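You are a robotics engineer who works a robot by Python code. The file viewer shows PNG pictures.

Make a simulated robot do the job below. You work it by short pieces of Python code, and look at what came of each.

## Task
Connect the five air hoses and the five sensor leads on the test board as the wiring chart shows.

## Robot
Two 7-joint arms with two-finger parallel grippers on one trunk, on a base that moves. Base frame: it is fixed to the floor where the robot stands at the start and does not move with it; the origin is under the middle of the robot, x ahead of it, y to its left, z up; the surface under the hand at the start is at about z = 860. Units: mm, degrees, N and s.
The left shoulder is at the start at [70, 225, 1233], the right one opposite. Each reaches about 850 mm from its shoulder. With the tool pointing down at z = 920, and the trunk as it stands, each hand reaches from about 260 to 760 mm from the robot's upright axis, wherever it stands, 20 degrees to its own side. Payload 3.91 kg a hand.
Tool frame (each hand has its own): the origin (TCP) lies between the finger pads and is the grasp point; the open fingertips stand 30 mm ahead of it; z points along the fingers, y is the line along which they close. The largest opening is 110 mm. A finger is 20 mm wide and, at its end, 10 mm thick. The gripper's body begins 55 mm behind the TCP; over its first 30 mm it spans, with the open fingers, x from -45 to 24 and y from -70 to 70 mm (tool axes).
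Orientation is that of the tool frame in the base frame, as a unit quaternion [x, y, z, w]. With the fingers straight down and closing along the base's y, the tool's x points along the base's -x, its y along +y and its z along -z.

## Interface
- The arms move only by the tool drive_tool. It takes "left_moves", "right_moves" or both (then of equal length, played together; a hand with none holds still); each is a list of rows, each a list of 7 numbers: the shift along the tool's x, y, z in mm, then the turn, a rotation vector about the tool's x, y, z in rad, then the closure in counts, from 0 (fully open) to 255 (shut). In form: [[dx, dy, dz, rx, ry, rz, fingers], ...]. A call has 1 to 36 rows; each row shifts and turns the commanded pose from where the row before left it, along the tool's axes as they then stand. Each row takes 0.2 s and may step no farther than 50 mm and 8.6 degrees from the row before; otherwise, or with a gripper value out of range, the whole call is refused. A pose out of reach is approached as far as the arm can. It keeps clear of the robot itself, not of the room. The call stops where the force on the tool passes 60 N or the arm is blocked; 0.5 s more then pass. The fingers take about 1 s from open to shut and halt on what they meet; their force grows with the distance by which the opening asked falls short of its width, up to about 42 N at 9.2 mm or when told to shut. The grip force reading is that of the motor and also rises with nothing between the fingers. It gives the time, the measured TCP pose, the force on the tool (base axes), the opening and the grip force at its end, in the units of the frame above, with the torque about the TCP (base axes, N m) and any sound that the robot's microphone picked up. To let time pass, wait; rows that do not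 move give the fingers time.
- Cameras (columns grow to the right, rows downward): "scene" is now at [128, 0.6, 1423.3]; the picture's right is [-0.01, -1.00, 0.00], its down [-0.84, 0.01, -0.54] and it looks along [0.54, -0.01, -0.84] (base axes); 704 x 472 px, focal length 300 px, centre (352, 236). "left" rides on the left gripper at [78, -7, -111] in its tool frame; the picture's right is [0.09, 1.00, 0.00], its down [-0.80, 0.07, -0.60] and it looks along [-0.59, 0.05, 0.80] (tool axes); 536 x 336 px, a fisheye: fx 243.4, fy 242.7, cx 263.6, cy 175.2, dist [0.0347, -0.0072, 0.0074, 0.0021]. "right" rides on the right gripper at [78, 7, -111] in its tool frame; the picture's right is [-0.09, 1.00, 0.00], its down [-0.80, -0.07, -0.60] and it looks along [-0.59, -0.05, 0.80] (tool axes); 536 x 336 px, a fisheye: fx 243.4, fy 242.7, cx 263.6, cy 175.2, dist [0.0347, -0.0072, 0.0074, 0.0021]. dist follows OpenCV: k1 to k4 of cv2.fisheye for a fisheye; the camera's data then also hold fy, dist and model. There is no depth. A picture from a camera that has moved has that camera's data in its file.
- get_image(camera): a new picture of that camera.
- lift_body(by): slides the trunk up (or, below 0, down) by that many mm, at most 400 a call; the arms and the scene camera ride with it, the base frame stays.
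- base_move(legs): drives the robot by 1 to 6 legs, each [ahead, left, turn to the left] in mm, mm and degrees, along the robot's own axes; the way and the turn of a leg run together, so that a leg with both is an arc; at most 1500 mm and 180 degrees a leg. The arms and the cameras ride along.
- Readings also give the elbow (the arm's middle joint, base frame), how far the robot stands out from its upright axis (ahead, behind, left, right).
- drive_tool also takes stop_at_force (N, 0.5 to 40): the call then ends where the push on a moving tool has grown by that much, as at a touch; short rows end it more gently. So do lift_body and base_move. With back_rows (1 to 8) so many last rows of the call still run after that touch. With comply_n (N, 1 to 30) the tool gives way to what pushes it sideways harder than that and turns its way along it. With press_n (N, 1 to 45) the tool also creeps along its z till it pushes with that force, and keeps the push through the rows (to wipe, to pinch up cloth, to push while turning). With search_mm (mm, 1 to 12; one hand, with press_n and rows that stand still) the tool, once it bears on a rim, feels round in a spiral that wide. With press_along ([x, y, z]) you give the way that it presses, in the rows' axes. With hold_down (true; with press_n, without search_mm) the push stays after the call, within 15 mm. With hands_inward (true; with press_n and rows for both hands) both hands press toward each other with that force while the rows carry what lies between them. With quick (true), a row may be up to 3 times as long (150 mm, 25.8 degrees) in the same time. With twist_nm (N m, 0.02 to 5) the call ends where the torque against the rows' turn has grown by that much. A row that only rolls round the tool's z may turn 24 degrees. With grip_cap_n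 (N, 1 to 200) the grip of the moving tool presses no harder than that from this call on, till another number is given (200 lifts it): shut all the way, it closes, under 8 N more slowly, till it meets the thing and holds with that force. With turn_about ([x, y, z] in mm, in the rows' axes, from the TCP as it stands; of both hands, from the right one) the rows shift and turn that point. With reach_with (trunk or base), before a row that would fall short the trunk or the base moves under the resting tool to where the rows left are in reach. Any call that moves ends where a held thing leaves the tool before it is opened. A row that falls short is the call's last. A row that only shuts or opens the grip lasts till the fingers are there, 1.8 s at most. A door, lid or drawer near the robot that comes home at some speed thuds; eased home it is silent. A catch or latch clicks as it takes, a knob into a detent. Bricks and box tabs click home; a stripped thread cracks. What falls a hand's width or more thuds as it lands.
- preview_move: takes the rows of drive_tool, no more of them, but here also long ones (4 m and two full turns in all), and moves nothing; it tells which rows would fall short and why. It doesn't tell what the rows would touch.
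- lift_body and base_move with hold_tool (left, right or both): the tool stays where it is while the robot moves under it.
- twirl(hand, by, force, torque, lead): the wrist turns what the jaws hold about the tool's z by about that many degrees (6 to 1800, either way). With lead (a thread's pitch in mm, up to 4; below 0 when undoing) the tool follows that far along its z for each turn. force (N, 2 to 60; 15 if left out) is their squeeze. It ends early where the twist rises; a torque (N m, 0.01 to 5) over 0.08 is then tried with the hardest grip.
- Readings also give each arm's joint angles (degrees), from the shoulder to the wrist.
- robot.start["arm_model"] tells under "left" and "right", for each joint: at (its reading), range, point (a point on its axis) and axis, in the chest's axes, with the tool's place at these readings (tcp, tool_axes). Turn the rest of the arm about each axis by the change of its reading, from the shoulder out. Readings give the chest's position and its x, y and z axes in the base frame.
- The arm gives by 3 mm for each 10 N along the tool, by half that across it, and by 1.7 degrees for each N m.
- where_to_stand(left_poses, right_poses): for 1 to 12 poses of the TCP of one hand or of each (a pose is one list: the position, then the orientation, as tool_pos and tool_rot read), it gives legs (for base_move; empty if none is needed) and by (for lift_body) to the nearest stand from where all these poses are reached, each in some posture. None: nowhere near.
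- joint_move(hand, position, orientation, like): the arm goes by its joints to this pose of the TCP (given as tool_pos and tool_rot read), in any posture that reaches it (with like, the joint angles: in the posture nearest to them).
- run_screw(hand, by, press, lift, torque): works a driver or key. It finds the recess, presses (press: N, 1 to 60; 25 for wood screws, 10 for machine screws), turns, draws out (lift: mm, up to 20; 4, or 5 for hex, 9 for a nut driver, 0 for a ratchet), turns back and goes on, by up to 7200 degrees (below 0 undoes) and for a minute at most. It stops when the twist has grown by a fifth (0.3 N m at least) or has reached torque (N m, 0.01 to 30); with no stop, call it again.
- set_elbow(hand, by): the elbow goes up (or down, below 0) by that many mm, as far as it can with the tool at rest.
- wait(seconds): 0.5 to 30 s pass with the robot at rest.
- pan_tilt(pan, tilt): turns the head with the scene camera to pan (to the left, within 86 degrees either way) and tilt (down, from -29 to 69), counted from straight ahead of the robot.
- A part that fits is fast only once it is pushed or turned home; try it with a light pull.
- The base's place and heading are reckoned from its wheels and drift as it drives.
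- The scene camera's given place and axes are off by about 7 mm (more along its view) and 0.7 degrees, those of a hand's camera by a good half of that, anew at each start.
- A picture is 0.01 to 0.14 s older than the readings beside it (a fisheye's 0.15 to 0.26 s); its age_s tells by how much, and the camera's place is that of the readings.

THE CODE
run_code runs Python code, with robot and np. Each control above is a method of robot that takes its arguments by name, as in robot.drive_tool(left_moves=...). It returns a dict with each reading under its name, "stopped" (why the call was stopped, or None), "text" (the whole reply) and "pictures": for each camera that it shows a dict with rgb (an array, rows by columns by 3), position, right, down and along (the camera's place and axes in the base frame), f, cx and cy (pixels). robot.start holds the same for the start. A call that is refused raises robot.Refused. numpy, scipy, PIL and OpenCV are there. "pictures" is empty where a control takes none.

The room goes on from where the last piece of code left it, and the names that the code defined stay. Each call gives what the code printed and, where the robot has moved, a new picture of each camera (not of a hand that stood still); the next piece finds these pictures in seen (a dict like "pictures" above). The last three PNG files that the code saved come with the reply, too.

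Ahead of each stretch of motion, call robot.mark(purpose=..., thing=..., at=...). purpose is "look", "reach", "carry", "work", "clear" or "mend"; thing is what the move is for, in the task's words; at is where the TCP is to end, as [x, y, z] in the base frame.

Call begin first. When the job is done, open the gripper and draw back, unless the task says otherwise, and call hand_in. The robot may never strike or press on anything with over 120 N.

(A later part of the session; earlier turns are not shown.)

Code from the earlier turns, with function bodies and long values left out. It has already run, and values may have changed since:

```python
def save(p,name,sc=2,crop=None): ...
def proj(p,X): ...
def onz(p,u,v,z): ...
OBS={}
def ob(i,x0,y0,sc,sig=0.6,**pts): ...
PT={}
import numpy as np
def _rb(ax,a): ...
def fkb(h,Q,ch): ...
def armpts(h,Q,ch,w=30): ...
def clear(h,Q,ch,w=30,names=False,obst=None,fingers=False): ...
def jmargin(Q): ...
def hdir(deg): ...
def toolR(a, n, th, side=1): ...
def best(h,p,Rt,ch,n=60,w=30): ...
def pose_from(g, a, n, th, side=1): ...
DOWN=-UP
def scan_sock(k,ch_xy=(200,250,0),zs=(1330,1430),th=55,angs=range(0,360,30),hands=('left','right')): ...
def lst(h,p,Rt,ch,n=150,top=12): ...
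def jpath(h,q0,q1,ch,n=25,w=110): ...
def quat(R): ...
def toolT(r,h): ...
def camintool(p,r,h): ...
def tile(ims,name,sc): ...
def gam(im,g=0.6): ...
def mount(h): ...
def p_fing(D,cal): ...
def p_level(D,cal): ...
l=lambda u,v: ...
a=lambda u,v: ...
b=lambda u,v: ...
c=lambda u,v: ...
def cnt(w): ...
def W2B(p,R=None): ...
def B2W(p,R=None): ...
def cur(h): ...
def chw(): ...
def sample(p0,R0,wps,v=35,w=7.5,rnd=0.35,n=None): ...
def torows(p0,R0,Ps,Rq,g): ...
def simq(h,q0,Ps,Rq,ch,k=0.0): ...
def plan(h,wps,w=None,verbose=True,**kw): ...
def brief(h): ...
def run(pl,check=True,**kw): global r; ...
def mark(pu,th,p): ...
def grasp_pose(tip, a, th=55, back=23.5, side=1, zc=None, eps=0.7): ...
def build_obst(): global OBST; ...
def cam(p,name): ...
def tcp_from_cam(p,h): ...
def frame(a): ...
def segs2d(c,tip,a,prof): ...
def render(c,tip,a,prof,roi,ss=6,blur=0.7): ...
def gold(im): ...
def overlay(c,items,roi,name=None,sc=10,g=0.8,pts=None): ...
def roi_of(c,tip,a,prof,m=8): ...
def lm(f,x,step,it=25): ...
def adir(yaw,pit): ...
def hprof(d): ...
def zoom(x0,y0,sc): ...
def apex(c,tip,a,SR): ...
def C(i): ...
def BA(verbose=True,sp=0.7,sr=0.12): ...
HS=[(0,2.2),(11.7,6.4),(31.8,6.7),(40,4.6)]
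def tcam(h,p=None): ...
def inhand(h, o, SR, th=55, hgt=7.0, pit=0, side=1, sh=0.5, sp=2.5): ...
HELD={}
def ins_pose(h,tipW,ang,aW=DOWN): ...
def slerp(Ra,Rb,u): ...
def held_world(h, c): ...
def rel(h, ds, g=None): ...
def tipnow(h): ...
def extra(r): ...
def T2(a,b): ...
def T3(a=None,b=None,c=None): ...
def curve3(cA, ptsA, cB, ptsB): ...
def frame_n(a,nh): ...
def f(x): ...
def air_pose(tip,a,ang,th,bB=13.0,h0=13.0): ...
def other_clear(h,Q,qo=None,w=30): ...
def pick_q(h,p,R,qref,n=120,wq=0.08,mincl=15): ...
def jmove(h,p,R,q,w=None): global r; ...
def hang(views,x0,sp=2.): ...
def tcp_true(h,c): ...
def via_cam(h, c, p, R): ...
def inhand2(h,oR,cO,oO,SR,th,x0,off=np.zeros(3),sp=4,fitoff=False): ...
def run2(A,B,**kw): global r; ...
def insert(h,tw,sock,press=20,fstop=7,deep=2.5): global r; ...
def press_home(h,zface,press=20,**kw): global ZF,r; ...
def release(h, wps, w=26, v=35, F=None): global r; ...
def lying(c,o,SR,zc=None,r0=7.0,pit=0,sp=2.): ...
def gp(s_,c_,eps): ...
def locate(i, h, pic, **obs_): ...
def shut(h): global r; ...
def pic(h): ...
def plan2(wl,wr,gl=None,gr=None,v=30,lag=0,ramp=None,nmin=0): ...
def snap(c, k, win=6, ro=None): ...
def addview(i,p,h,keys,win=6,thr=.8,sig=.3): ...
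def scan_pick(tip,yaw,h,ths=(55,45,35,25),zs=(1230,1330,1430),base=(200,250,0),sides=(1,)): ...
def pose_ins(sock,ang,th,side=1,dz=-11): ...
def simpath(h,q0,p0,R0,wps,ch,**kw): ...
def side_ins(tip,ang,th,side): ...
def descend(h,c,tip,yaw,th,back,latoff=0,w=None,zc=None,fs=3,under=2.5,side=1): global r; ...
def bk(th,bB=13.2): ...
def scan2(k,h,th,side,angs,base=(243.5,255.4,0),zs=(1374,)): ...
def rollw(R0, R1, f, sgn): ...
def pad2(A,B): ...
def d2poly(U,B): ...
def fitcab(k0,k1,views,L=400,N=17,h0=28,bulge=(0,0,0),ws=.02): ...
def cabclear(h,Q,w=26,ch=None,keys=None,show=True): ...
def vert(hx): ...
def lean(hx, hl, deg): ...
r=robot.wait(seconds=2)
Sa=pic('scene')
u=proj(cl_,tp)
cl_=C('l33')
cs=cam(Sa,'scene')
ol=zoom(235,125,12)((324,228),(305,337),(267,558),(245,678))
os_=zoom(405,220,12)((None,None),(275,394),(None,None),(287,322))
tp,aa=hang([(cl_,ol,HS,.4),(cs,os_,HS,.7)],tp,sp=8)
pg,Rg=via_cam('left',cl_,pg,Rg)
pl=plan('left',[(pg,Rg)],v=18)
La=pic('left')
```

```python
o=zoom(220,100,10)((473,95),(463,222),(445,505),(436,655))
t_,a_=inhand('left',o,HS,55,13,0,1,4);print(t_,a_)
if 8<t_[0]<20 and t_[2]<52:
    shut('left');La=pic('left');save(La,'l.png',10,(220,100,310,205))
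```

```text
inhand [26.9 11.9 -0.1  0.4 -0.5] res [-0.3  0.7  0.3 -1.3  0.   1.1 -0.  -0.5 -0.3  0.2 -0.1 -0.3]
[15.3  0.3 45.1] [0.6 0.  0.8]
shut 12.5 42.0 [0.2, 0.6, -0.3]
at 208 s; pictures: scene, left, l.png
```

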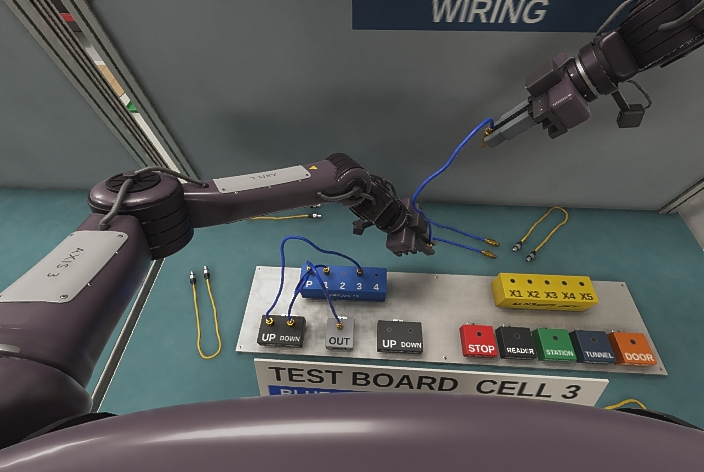

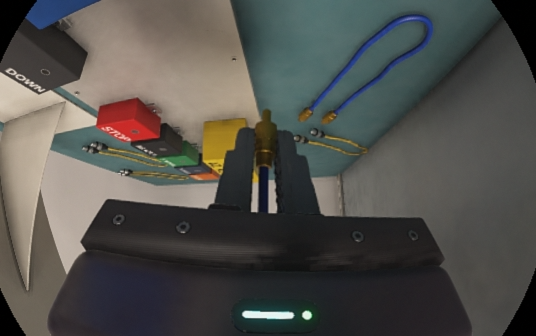

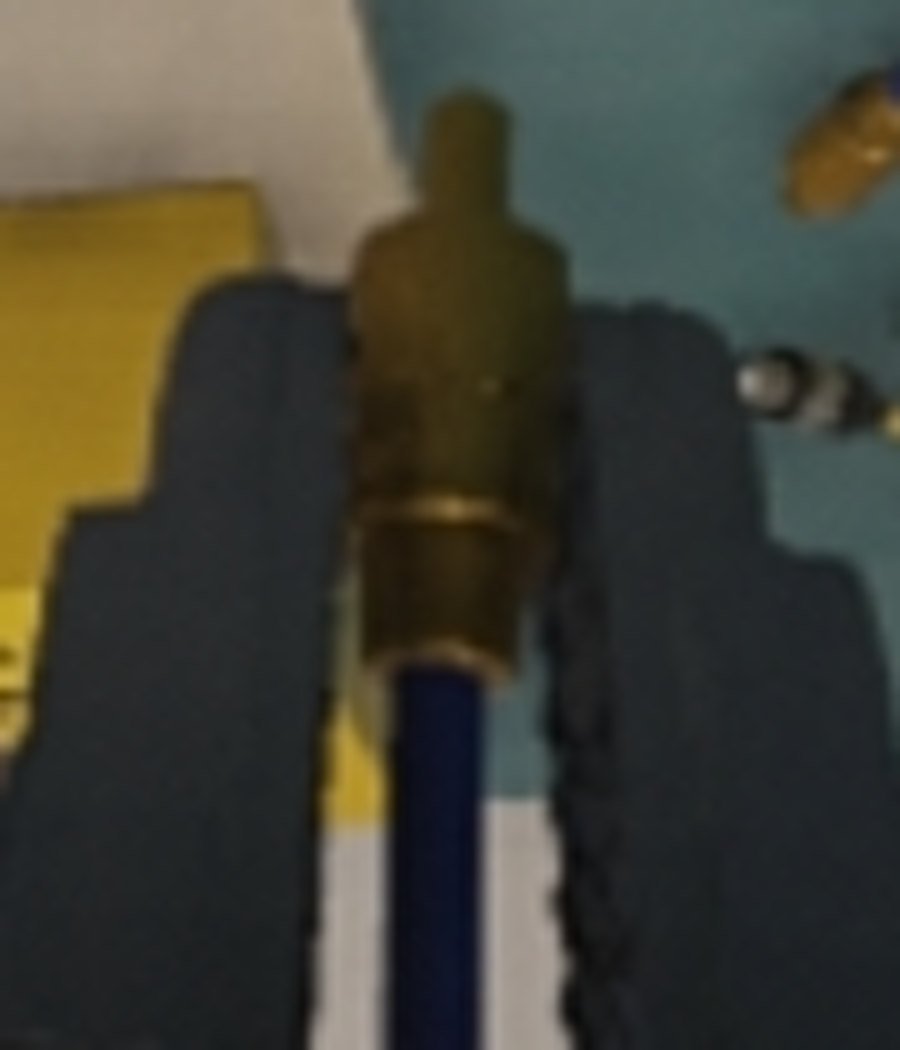

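```python
o=zoom(220,100,10)((470,88),(461,218),(446,502),(438,650))
HELD['left']=inhand('left',o,HS,55,12,0,1,2);print(HELD['left'])
def tipsep(A,B):
    n=len(A['Q']);ch=chw();out=[]
    T=[]
    for P in(A,B):
        F=fkb(P['h'],P['Q'],ch);T.append(F[0]+F[1]@HELD[P['h']][0])
    d=np.linalg.norm(T[0]-T[1],axis=1);print('  plug distance max %.0f min %.0f'%(d.max(),d.min()));return T
for hl,hr in((110,328),(115,328),(105,322)):
    wl=[ins_pose('left',(640,35,975),95),ins_pose('left',(552,65,960),hl),ins_pose('left',PT['BD']+[0,-8,28],hl),ins_pose('left',PT['BD']+[0,0,7],hl)]
    wr=[ins_pose('right',(775,110,1130),285),ins_pose('right',(735,228,1000),hr-5),ins_pose('right',PT['V2']+[14,-9,22],hr),ins_pose('right',PT['V2']+[0,0,7],hr)]
    A,B=plan2(wl,wr,v=26,ramp=3,lag=4);cabclear('left',A['Q'],13);cabclear('right',B['Q'],13)
    try: T=tipsep(A,B)
    except Exception as e: print(e)
```

```text
inhand [27.4 11.6 -0.1  1.1 -0. ] res [-0.2  0.9  0.3 -1.5 -0.   0.9 -0.  -0.3 -0.2  0.4 -0.1 -0. ]
(array([15.5,  0.1, 45.5]), array([0.6, 0. , 0.8]))
plan 22 rows ok True clear 20 chart@15 jm 30 qend [  58   25 -105  113  -28  -39   76]
plan 18 rows ok True clear 65 wall@12 jm 11 qend [  84    5 -116   61  -63   42    2]
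between arms 54.0 21
  cables {'h3': (28, 3, 67), 'h1': (17, 21, 81), 'h2': (0, 21, 81)}
  cables {'h3': (11, 20, 12), 'h1': (24, 21, 0), 'h2': (56, 21, 0)}
  plug distance max 274 min 194
plan 22 rows ok True clear 11 chart@15 jm 29 qend [  58   24 -106  114  -26  -43   80]
plan 18 rows ok True clear 65 wall@12 jm 11 qend [  84    5 -116   61  -63   42    2]
between arms 58.0 21
  cables {'h3': (28, 3, 67), 'h1': (23, 21, 81), 'h2': (6, 21, 81)}
  cables {'h3': (11, 20, 12), 'h1': (24, 21, 0), 'h2': (56, 21, 0)}
  plug distance max 274 min 194
plan 22 rows ok True clear 30 chart@15 jm 31 qend [  58   26 -103  112  -30  -34   72]
plan 18 rows ok True clear 73 wall@11 jm 11 qend [  83   10 -112   66  -61   37    8]
between arms 44.0 21
  cables {'h3': (28, 3, 67), 'h1': (12, 21, 81), 'h2': (-4, 21, 81)}
  cables {'h3': (10, 21, 13), 'h1': (25, 21, 0), 'h2': (57, 21, 0)}
  plug distance max 274 min 194
at 208 s; pictures: none, as the robot has not moved
```

```python
hl,hr=112,328
wl=[ins_pose('left',(645,35,975),92),ins_pose('left',(560,65,960),108),ins_pose('left',PT['BD']+[0,-8,28],hl),ins_pose('left',PT['BD']+[0,0,7],hl)]
wr=[ins_pose('right',(775,110,1130),285),ins_pose('right',(735,228,1000),hr-5),ins_pose('right',PT['V2']+[14,-9,22],hr),ins_pose('right',PT['V2']+[0,0,7],hr)]
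A,B=plan2(wl,wr,v=26,ramp=3,lag=4);cabclear('left',A['Q'],13);cabclear('right',B['Q'],13)
mark('carry','RIGHT DOWN hose to port 2 and RIGHT PIN DOWN',wr[-1][0])
run2(A,B)
Ra=pic('right');La=pic('left')
addview('r34',Ra,'right',['V2','V4']);addview('l34',La,'left',['BD','BU','STOP'])
print(proj(C('r34'),PT['V2']),proj(C('l34'),PT['BD']))
save(Ra,'r.png',8,(215,70,335,190));save(La,'l.png',8,(205,60,325,180))
```

```text
plan 22 rows ok True clear 25 chart@17 jm 30 qend [  57   25 -105  113  -27  -40   77]
plan 18 rows ok True clear 65 wall@12 jm 11 qend [  84    5 -116   61  -63   42    2]
between arms 56.0 21
  cables {'h3': (31, 3, 67), 'h1': (19, 21, 81), 'h2': (3, 21, 81)}
  cables {'h3': (11, 20, 12), 'h1': (24, 21, 0), 'h2': (56, 21, 0)}
left t 214.6 stop None pos [547.5 145.  955.1] F [-0.5, 0.0, -0.4] w 12.5 gf 41.6 q [  58   25 -105  113  -28  -41   78] elb [549.2, 581.5, 1220.3] chest z 1374.8 {}
  err [0.2 0.9 0. ]
right t 214.6 stop None pos [691.3 268.4 983.5] F [0.5, 0.2, -0.3] w 12.5 gf 41.5 q [  84    6 -116   63  -63   42    3] elb [610.7, 11.5, 1336.0] chest z 1374.8 {}
  err [-0.5  1.1  1.3]
r34 V2 [4.2, 0.0] q3.4; V4 [4.5, 0.4] q12.8
l34 BD [-1.4, 0.4] q3.5; BU [-2.2, 2.3] q5.4; STOP [-1.2, -0.2] q4.9
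[263.9 112.9] [265.1 103.1]
at 215 s; pictures: scene, right, left, r.png, l.png
```

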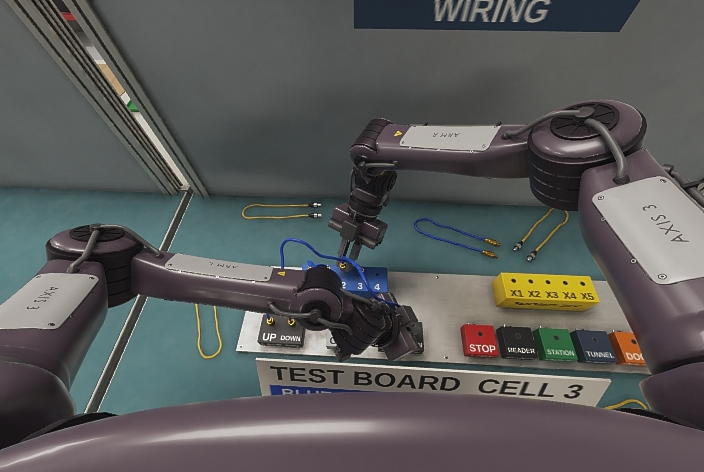

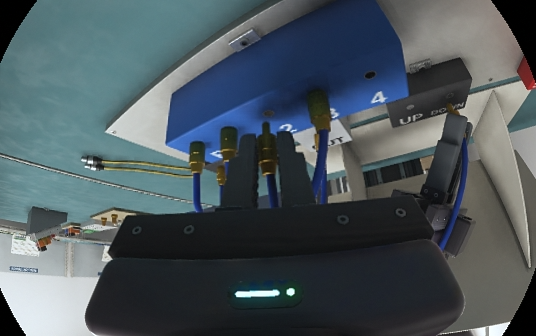

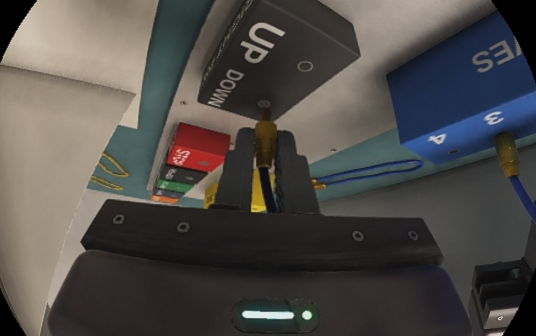

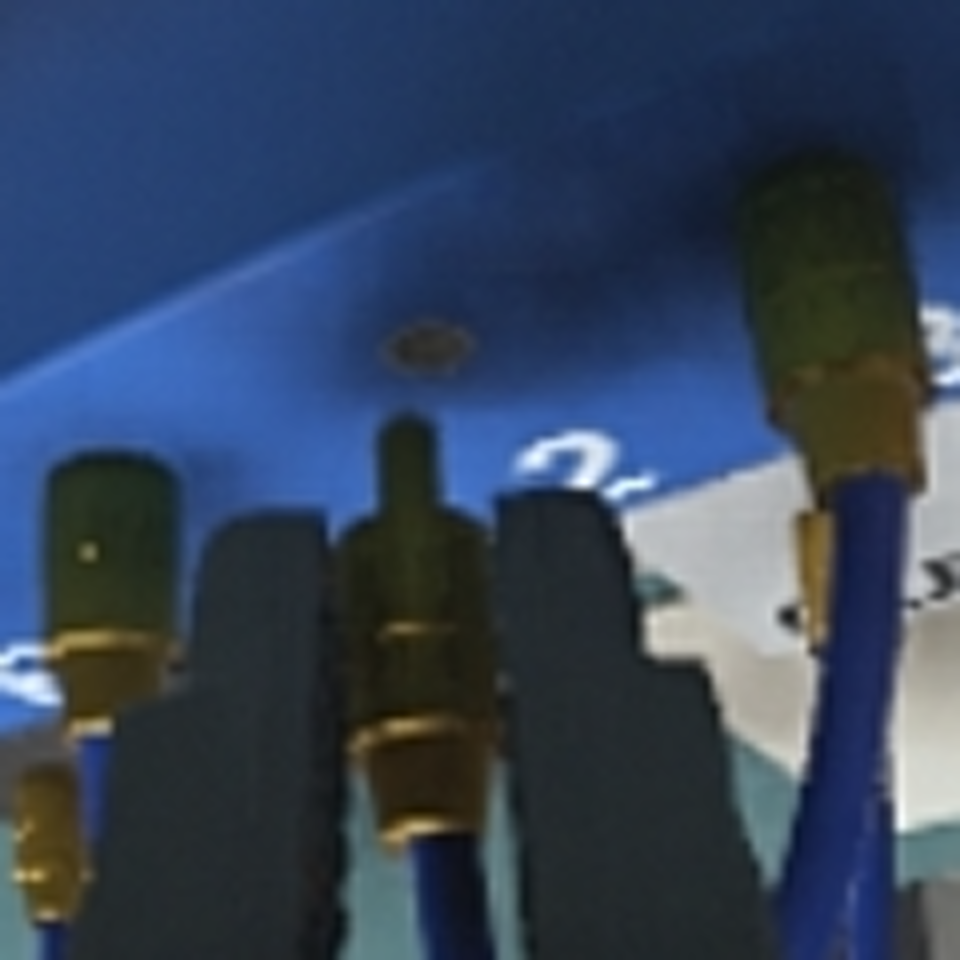

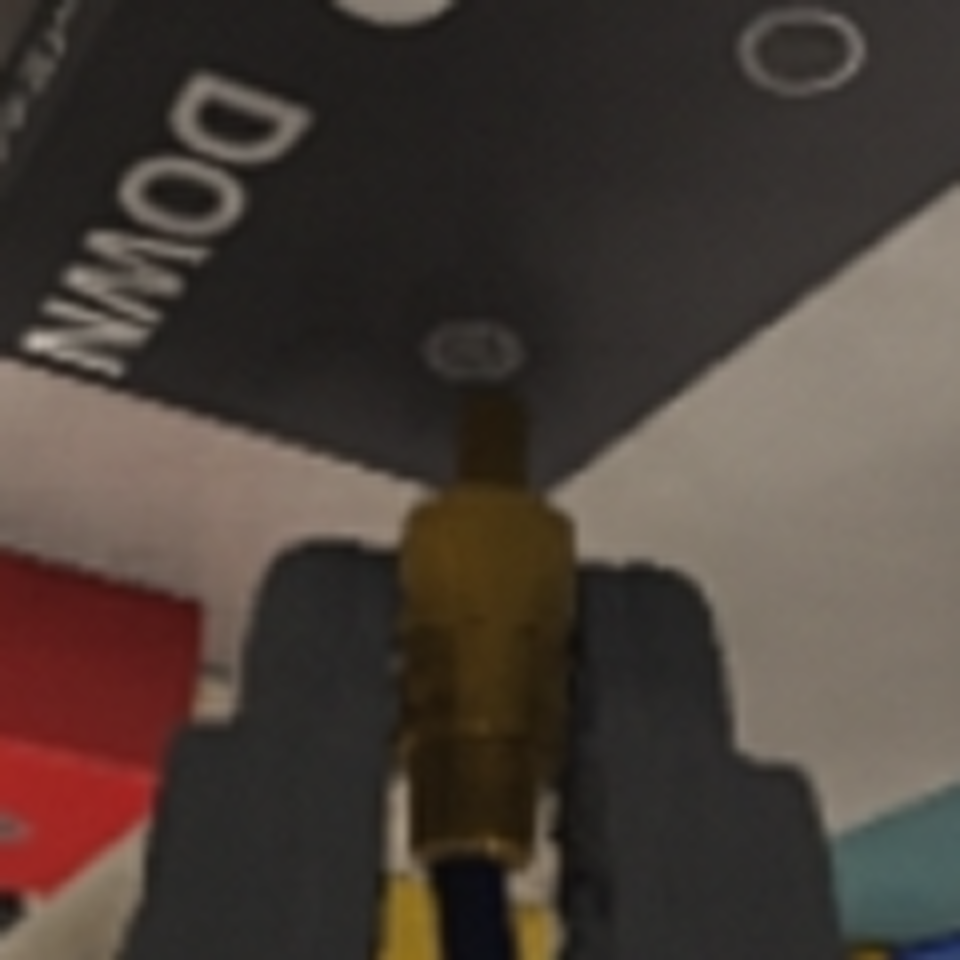

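```python
addview('r34',Ra,'right',['BU'],win=6);addview('l34',La,'left',['V4'],win=4)
BA(False,sp=1.5,sr=.25)
for h,i,k in(('right','r34','V2'),('left','l34','BD')):
    tw,aw=held_world(h,C(i));print(h,tw,aw,PT[k]-tw, 'reading',tipnow(h),{kk[1]:np.round(np.array(v[:2])-proj(C(i),PT[kk[1]]),1).tolist() for kk,v in OBS.items() if kk[0]==i})
o=zoom(215,70,8)((407,411),(415,508),(424,716),(429,817));print(o-apex(tcam('right'),*HELD['right'],HS))
o=zoom(205,60,8)((494,385),(489,484),(476,730),(470,842));print(o-apex(tcam('left'),*HELD['left'],HS))
```

```text
r34 BU [3.1, -0.2] q9.7
l34 V4 [-2.9, 0.6] q4.0
right [677.9 279.4 940.4] [-0. -0. -1.] [-1.7 -2.4 -8.2] reading [675.8 278.7 940.5] {'V2': [0.0, -0.0], 'V4': [0.0, 0.1], 'BU': [0.0, -0.1]}
left [553.4 134.7 909.4] [ 0. -0. -1.] [-0.6 -3.7 -7.5] reading [553.2 132.3 909.1] {'BD': [0.0, -0.1], 'BU': [0.0, 0.1], 'STOP': [-0.0, 0.0], 'V4': [-0.0, -0.0]}
[[ 0.7 -0.2]
 [ 0.7  0.4]
 [-0.3 -1.1]
 [-0.7 -1.6]]
[[-0.1 -1. ]
 [-0.1 -0.7]
 [-0.1  0.6]
 [-0.   0.3]]
at 215 s; pictures: none, as the robot has not moved
```

```python
twr=held_world('right',C('r34'))[0];twl=held_world('left',C('l34'))[0]
mark('work','push the hose plug into port 2',cur('right')[0]+[0,0,-19])
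ok=insert('right',twr,PT['V2'])
if ok:
    mark('work','push the hose plug into RIGHT PIN DOWN',cur('left')[0]+[0,0,-19])
    ok=insert('left',twl,PT['BD'])
print(r['left_ft_force'],r['right_ft_force'],r['left_wrist_torque'])
Ra=pic('right');La=pic('left')
save(Ra,'r.png',8,(215,70,335,190));save(La,'l.png',8,(205,60,325,180))
```

```text
depth 0.2 [0.1, -0.4, 0.2] None stopped in row 8 (ri
[-0.1, -0.2, -0.3] [0.1, -0.4, 0.2] [0.02, 0.02, -0.01]
at 217 s; pictures: scene, right, r.png, l.png
```

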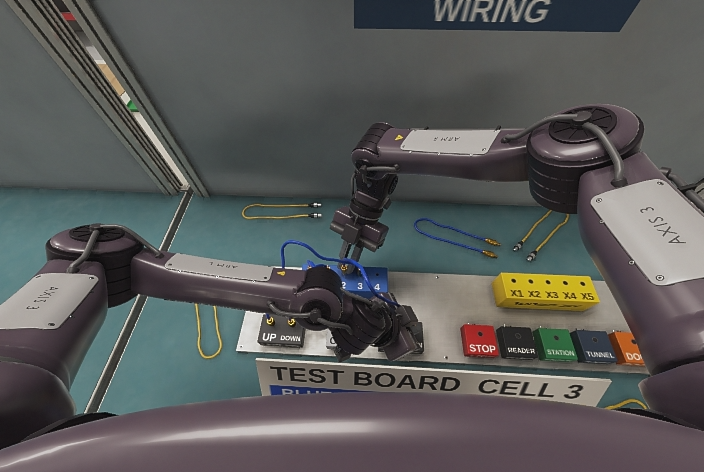

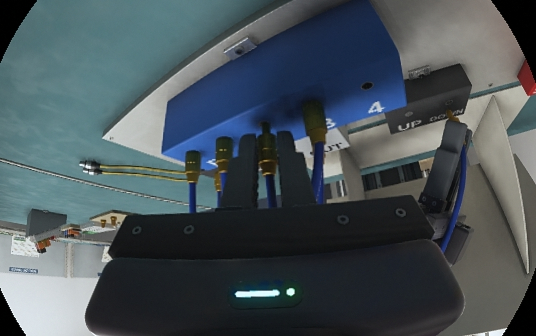

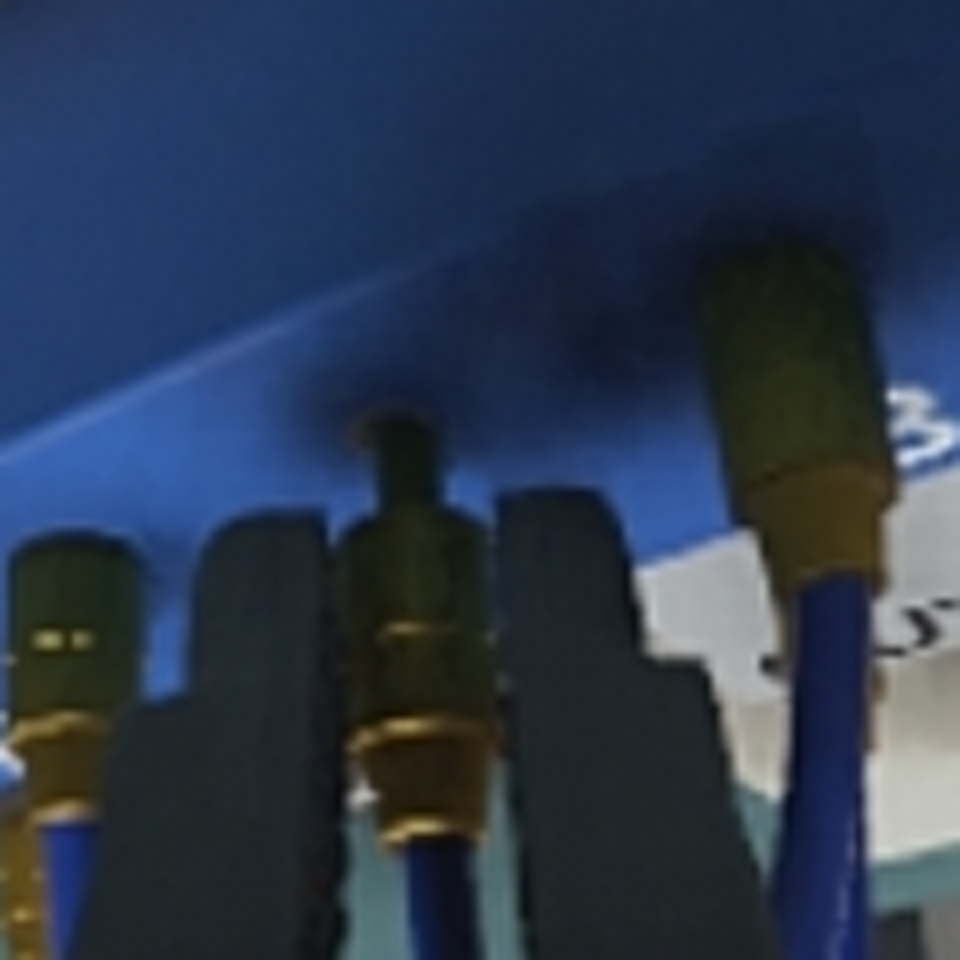

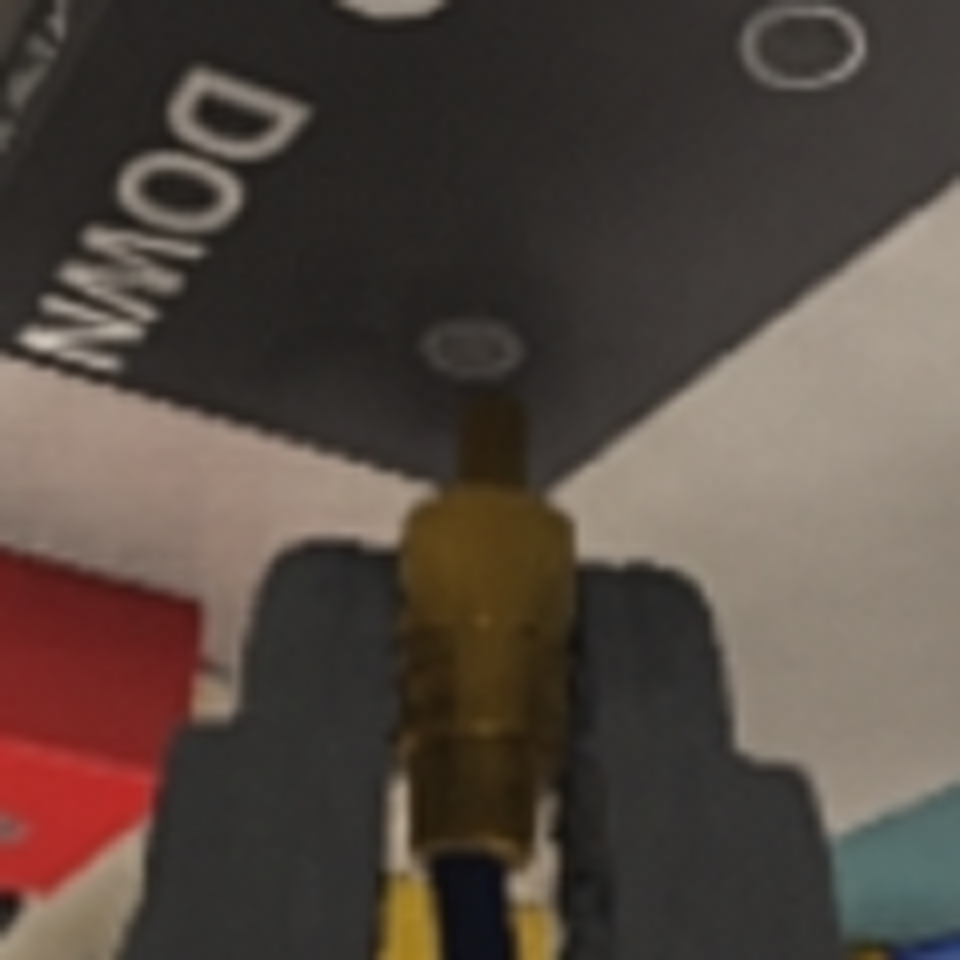

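```python
addview('r35',Ra,'right',['V4','BU'],win=7)
ob('r35',215,70,8,sig=.5,V2=(392,434))
BA(False,sp=1.5,sr=.25)
tw,aw=held_world('right',C('r35'));print(tw,PT['V2']-tw,tipnow('right'))
print(onz(C('r35'),*zoom(215,70,8)((408,424))[0],PT['V2'][2])-PT['V2'])
save(gam(Ra['rgb'],.6) if 'gam' in globals() else Ra['rgb'],'r.png',24,(252,112,282,138))
```

```text
r35 V4 [1.8, 2.1] q12.9; BU [0.6, 1.0] q5.3
[676.5 275.5 932.3] [-0.3  1.5 -0.1] [674.2 276.2 932.1]
[ 0.1 -2.   0. ]
at 217 s; pictures: r.png
```

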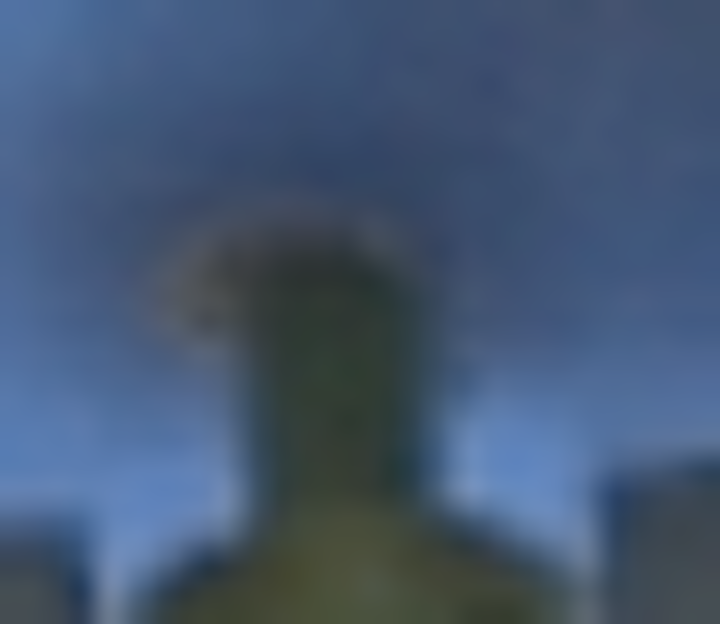

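```python
zf=cur('right')[0][2]
r=robot.drive_tool(right_moves=rel('right',[(0.4,1.4,0.3),(0,0,-1.3)]+[(0,0,-1.6)]*5),stop_at_force=7);dep=zf-cur('right')[0][2];print(dep,r['right_ft_force'],r['stopped'])
if dep>2.5: ok=press_home('right',zf,20)
else: ok=False
Ra=pic('right');save(Ra,'r.png',8,(215,70,335,190))
```

```text
7.600000000000023 [-0.1, 2.2, -1.0] stopped in row 7 (right hand): the force on the tool changed by as much as was asked; the commanded pose now lies on the row's line, as far along as the tool got
pressed depth 12.7 [1.9, -0.4, 17.1] HEARD snap None
at 220 s; pictures: scene, right, r.png
```

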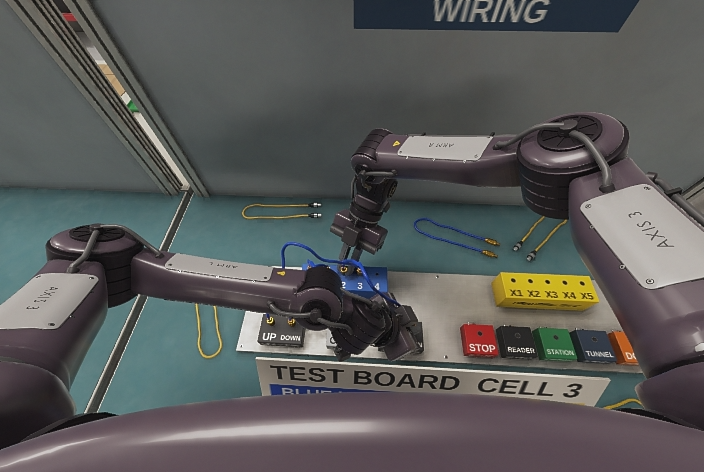

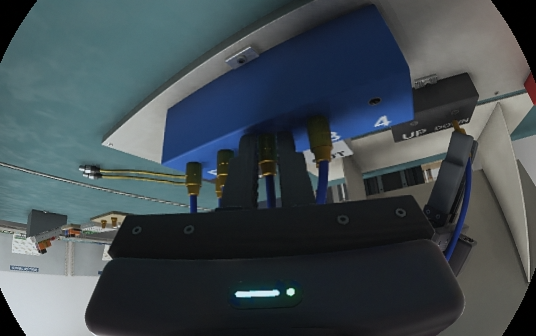

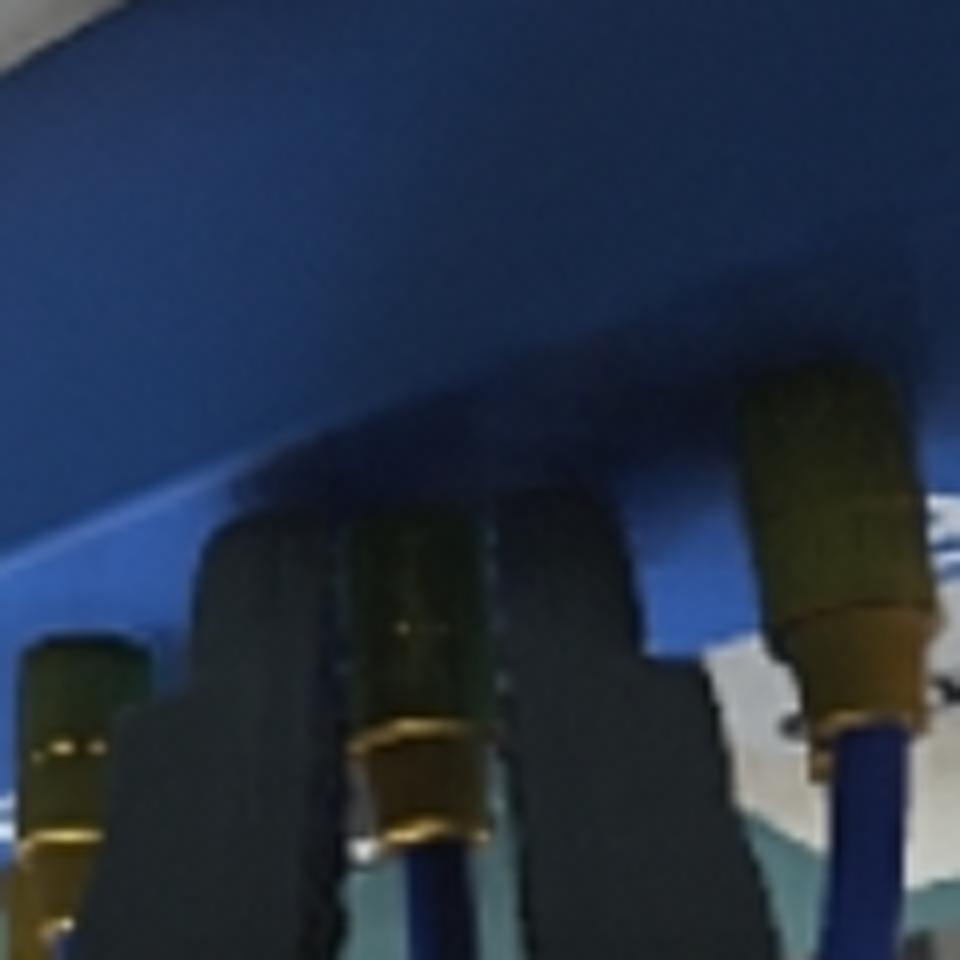

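```python
La=pic('left');addview('l35',La,'left',['BD','BU','STOP','V4'],win=4);BA(False,sp=1.5,sr=.25)
twl=held_world('left',C('l35'))[0];print(PT['BD']-twl)
mark('work','push the hose plug into RIGHT PIN DOWN',cur('left')[0]+[0,0,-19])
tgt=PT['BD'].copy();tgt[:2]=twl[:2]+(PT['BD']-twl)[:2]*.85
ok=insert('left',twl,tgt)
print(r['left_ft_force'],r['right_ft_force'],r['left_wrist_torque'])
La=pic('left');save(La,'l.png',8,(205,60,325,180))
```

```text
l35 BD [-0.1, 0.4] q3.7; BU [0.0, 1.0] q6.0; STOP [0.0, 0.2] q5.3; V4 [-0.4, 0.6] q3.5
[-0.2 -2.8 -7.7]
depth 7.3 [-0.1, -3.9, -3.3] None stopped in row 11 (l
pressed depth 12.0 [-1.1, 0.4, 19.8] HEARD snap None
[-1.1, 0.4, 19.8] [0.5, -2.4, -1.9] [-0.1, -0.02, 0.01]
at 224 s; pictures: scene, left, l.png
```

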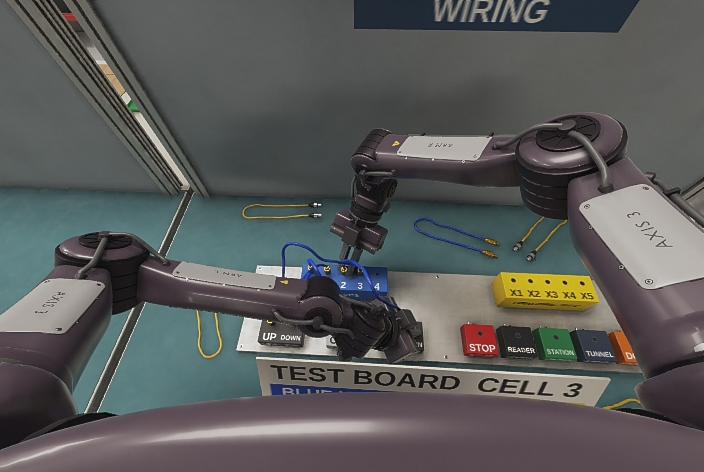

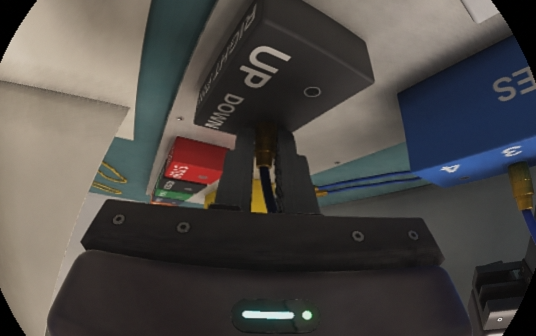

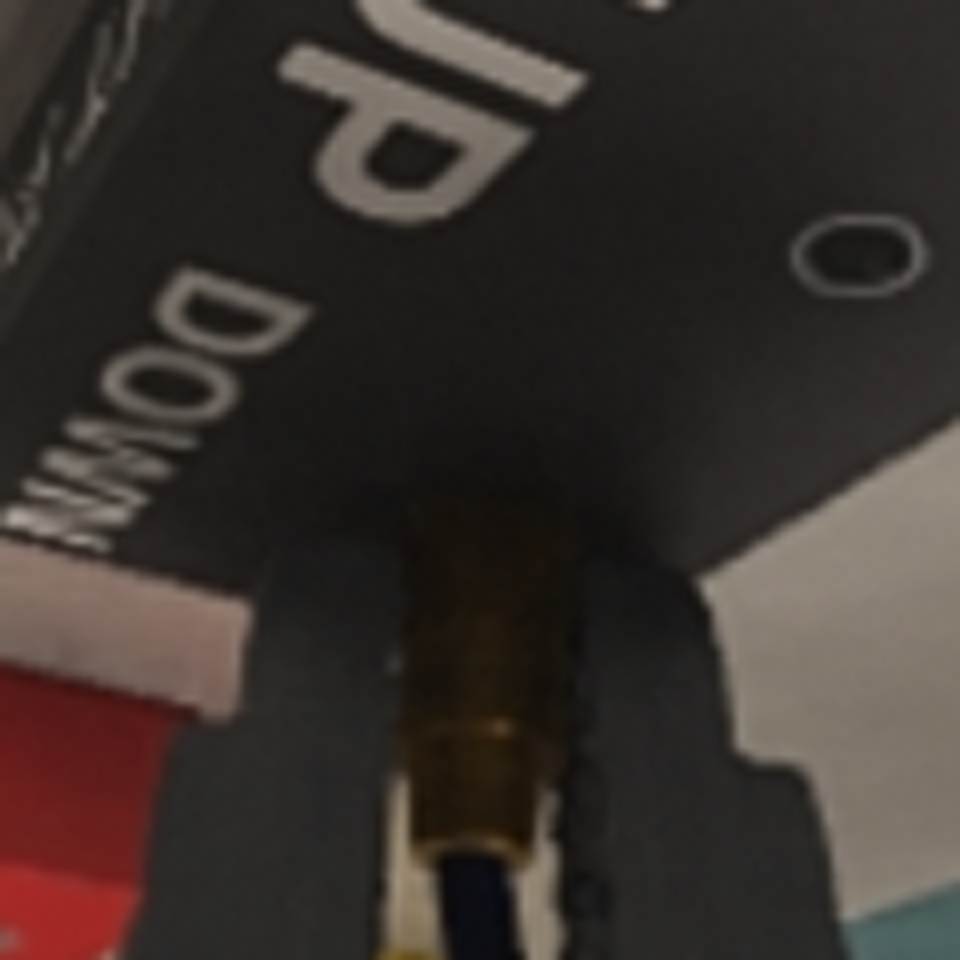

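```python
cs=cam(pic('scene'),'scene');save(cs,'s.png',8,(405,205,540,275))
for tp_ in((785,-137),(750,-123)):
    scan_pick(tp_,-112,'right',ths=(35,30,25,20,15),zs=(1375,),base=(243.5,255.4,0),sides=(1,))
scan2('V4','right',25,1,(270,290,310))
scan2('V4','right',18,1,(270,290,310))
print(r['right_joint angles'])
```

```text
right (785, -137) -112 side 1 th 35 1375: 27chart/27 [48, 16, -31, 30, -55, -87, -7]
right (785, -137) -112 side 1 th 30 1375: 21chart/24 [46, 18, -27, 33, -60, -84, -5]
right (785, -137) -112 side 1 th 25 1375: 46wall/11 [72, 14, -125, 27, -73, 6, 44]
right (785, -137) -112 side 1 th 20 1375: 49wall/14 [74, 20, -121, 37, -70, 5, 45]
right (785, -137) -112 side 1 th 15 1375: 52wall/17 [79, 24, -129, 46, -62, 12, 51]
right (750, -123) -112 side 1 th 35 1375: 50board/5 [75, 8, -142, 37, -74, 13, 59]
right (750, -123) -112 side 1 th 30 1375: 46ybox/10 [78, 14, -137, 45, -71, 9, 60]
right (750, -123) -112 side 1 th 25 1375: 41ybox/14 [80, 20, -132, 52, -69, 6, 59]
right (750, -123) -112 side 1 th 20 1375: 36ybox/18 [81, 26, -129, 56, -66, 4, 58]
right (750, -123) -112 side 1 th 15 1375: 32ybox/20 [81, 31, -125, 60, -63, 3, 56]
V4 right th 25 side 1 h 270  [31board/50 [40, 51, -75, 89, -34, 31, 27]]
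V4 right th 25 side 1 h 290  [36board/31 [71, 39, -115, 76, -21, 55, 32]]
V4 right th 25 side 1 h 310  [42table/25 [74, 19, -122, 51, -50, 74, 1]]
V4 right th 18 side 1 h 270  [11board/56 [40, 50, -78, 85, -28, 40, 27]]
V4 right th 18 side 1 h 290  [17board/29 [68, 38, -117, 71, -12, 63, 36]]
V4 right th 18 side 1 h 310  [22table/20 [71, 14, -126, 42, -49, 86, -1]]
[82.0, 4.7, -117.3, 58.9, -61.6, 42.6, 0.9]
at 224 s; pictures: s.png
```

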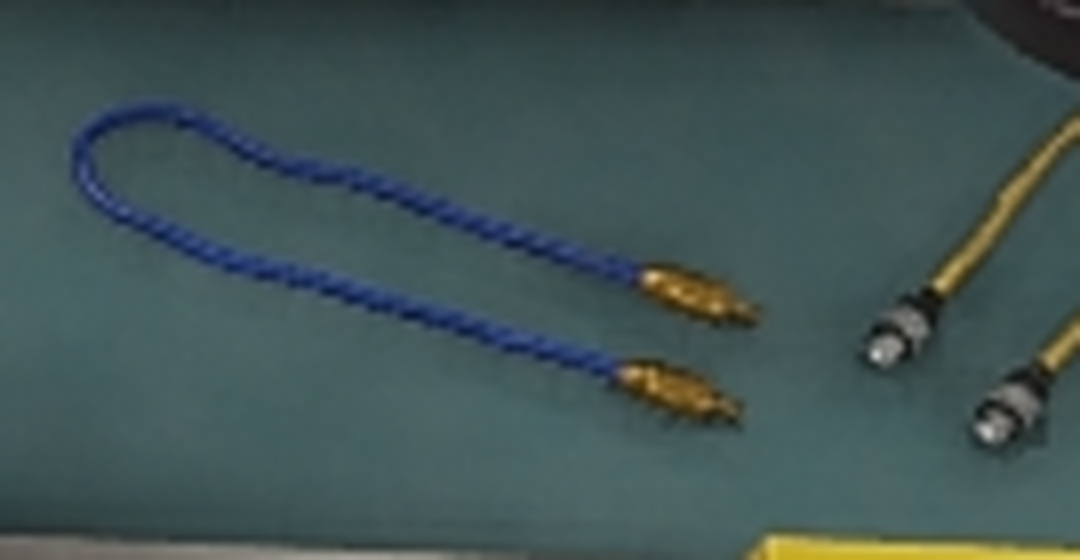

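```python
zs=zoom(405,205,8)
tb=onz(cs,*zs((743,414))[0],867);tr=onz(cs,*zs((620,373))[0],867);print(tb,np.degrees(np.arctan2(*(tb-tr)[1::-1])))
tip5=np.array([750,-123,867.]);pg,Rg=grasp_pose(tip5,hdir(-112),th=25,back=bk(25))
pR,RR=cur('right');pL,RL=cur('left')
wr=[(np.array([770,180,1030.]),slerp(RR,Rg,.2)),(np.array([770,-40,990.]),slerp(RR,Rg,.9)),(pg+[0,5,48],Rg),(pg+[0,0,25],Rg)]
plr=release('right',wr,w=20)
for k in range(7,len(plr['rows'])): plr['rows'][k][6]=cnt(26)
RL2=toolR(DOWN,hdir(85),55,1)
wl=[(np.array([555,175,1090.]),RL),(np.array([600,190,1190.]),slerp(RL,RL2,.3)),(np.array([760,260,1190.]),RL2),(np.array([810,300,1120.]),RL2)]
pll=release('left',wl,w=26)
for k in range(9,len(pll['rows'])): pll['rows'][k][6]=cnt(36)
cabclear('left',pll['Q']);cabclear('right',plr['Q'],20)
def both(A,B):
    n=max(len(A['Q']),len(B['Q']));ex=lambda Q:np.concatenate([Q,np.tile(Q[-1],(n-len(Q),1))])
    X,ra=armpts('left',ex(A['Q']),chw());Y,rb=armpts('right',ex(B['Q']),chw())
    oc=(np.linalg.norm(X[:,:,None]-Y[:,None],axis=-1)-ra[None,:,None]-rb[None,None]).min((1,2));print('between arms',oc.min().round(),oc.argmin());return oc.min()
both(pll,plr)
```

```text
[ 750.  -123.4  867. ] -113.39025864572066
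plan 18 rows ok True clear 57 ybox@17 jm 6 qend [  82   23 -128   57  -73    3   60]
plan 18 rows ok True clear 7 chart@2 jm 14 qend [ 85  31 -87  74 -66  23  42]
  cables {'h3': (73, 1, 62), 'h1': (13, 0, 81), 'h2': (2, 0, 81)}
  cables {'h3': (8, 0, 12), 'h1': (31, 0, 0), 'h2': (60, 0, 0)}
between arms 64.0 0
at 224 s; pictures: none, as the robot has not moved
```

```python
def release(h,wps,w=26,v=35,F=None,first=None,w2=None,k2=4,**kw):
    p0,R0=cur(h);F=np.array(r[h+'_ft_force']) if F is None else np.array(F);d=F*np.array([.2,.2,.42]);ds=R0.T@d/2
    pl=plan(h,[(p0-40*R0[:,2] if first is None else p0+first,R0)]+wps,w=w,v=v,**kw)
    for k,row in enumerate(pl['rows']): row[6]=cnt(w) if (w2 is None or k<k2) else cnt(w2)
    pl['rows']=[[*ds.tolist(),0,0,0,255]]*2+[[0,0,0,0,0,0,cnt(w)]]+pl['rows']
    return pl
wl=[(np.array([552,178,1090.]),RL),(np.array([600,190,1190.]),slerp(RL,RL2,.3)),(np.array([760,260,1190.]),RL2),(np.array([810,300,1120.]),RL2)]
pll=release('left',wl,w=26,first=14*hdir(112)+[0,0,42],w2=36,k2=6)
plr=release('right',wr,w=20,w2=26)
cabclear('left',pll['Q']);both(pll,plr);pad2(pll,plr)
mark('clear','let go of the RIGHT DOWN hose and go on to the last hose',wr[-1][0])
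if pll['cl']>10:
    run2(pll,plr)
    Ra=pic('right');La=pic('left');Sa=pic('scene')
    save(Ra,'r.png',10,(225,110,315,215));save(La,'l.png',2);save(Sa,'s.png',6,(255,205,435,345))
```

```text
plan 17 rows ok True clear 7 chart@2 jm 13 qend [ 84  31 -86  74 -67  23  41]
plan 18 rows ok True clear 57 ybox@17 jm 6 qend [  82   23 -128   57  -73    3   60]
  cables {'h3': (73, 1, 62), 'h1': (15, 0, 81), 'h2': (1, 0, 81)}
between arms 62.0 0
at 224 s; pictures: none, as the robot has not moved
```

```python
X,rad=armpts('left',np.array([r['left_joint angles']]),chw(),26);print(clear('left',np.array([r['left_joint angles']]),chw(),26,True))
print(X[0,-10:].round())
for first,w1,h1 in(((14,42),(565,170,1090),105),((6,40),(575,160,1070),100),((4,40),(580,160,1070),95)):
    R1=toolR(DOWN,hdir(h1),55,1)
    wl=[(np.array(w1,float),R1),(np.array([620,175,1190.]),slerp(R1,RL2,.3)),(np.array([760,260,1190.]),RL2),(np.array([810,300,1120.]),RL2)]
    pll=release('left',wl,w=26,first=first[0]*hdir(112)+[0,0,first[1]],w2=36,k2=6);cabclear('left',pll['Q'][1:]);print(clear('left',pll['Q'],chw(),26)[:8].round())
```

```text
(array([33.]), array(['chart'], dtype='<U5'))
[[ 543.  579. 1210.]
 [ 540.  534. 1196.]
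 [ 537.  488. 1182.]
 [ 535.  443. 1168.]
 [ 532.  398. 1153.]
 [ 530.  352. 1139.]
 [ 527.  307. 1125.]
 [ 527.  307. 1125.]
 [ 515.  277. 1106.]
 [ 502.  247. 1087.]]
plan 17 rows ok True clear 16 chart@2 jm 15 qend [ 85  31 -87  74 -66  23  42]
  cables {'h3': (72, 0, 62), 'h1': (34, 0, 81), 'h2': (18, 3, 67)}
[31. 20. 16. 30. 36. 46. 69. 94.]
plan 17 rows ok True clear 25 chart@1 jm 16 qend [ 86  31 -88  74 -65  24  42]
  cables {'h3': (70, 0, 62), 'h1': (22, 3, 67), 'h2': (-3, 3, 67)}
[ 32.  25.  28.  49.  54.  64.  80. 101.]
plan 17 rows ok True clear 26 chart@1 jm 16 qend [ 86  31 -90  75 -65  24  43]
  cables {'h3': (68, 1, 62), 'h1': (15, 3, 67), 'h2': (-13, 3, 67)}
[ 33.  26.  34.  58.  63.  71.  85. 104.]
at 224 s; pictures: none, as the robot has not moved
```

```python
R1=toolR(DOWN,hdir(105),55,1)
wl=[(np.array([567,167,1085.]),R1),(np.array([620,175,1190.]),slerp(R1,RL2,.3)),(np.array([760,260,1190.]),RL2),(np.array([810,300,1120.]),RL2)]
pll=release('left',wl,w=26,first=9*hdir(112)+[0,0,41],w2=36,k2=6);cabclear('left',pll['Q'][1:])
both(pll,plr);pad2(pll,plr)
mark('clear','let go of the RIGHT DOWN hose and go on to the last hose',wr[-1][0])
if pll['cl']>14:
    run2(pll,plr)
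    Ra=pic('right');La=pic('left');Sa=pic('scene')
    save(Ra,'r.png',10,(225,110,315,215));save(La,'l.png',2);save(Sa,'s.png',6,(255,205,435,345))
```

```text
plan 17 rows ok True clear 19 chart@2 jm 15 qend [ 85  31 -87  74 -66  23  42]
  cables {'h3': (71, 0, 62), 'h1': (35, 0, 81), 'h2': (15, 3, 67)}
between arms 62.0 0
left t 229.9 stop None pos [ 812.3  298.7 1119.4] F [-0.3, -0.1, 0.5] w 35.5 gf 0.0 q [ 83  31 -85  75 -68  20  41] elb [578.4, 612.5, 1350.5] chest z 1382.3 {'heard': 'pop'}
  err [ 2.3 -1.3 -0.6]
right t 229.9 stop None pos [764.3 -91.1 914.3] F [-0.4, 0.6, -0.5] w 25.3 gf 0.2 q [  82   24 -128   57  -72    3   60] elb [593.4, -80.4, 1333.4] chest z 1382.3 {'heard': 'pop'}
  err [ 1.2 -0.5 -2.8]
at 230 s; pictures: scene, right, left, r.png, l.png, s.png
```

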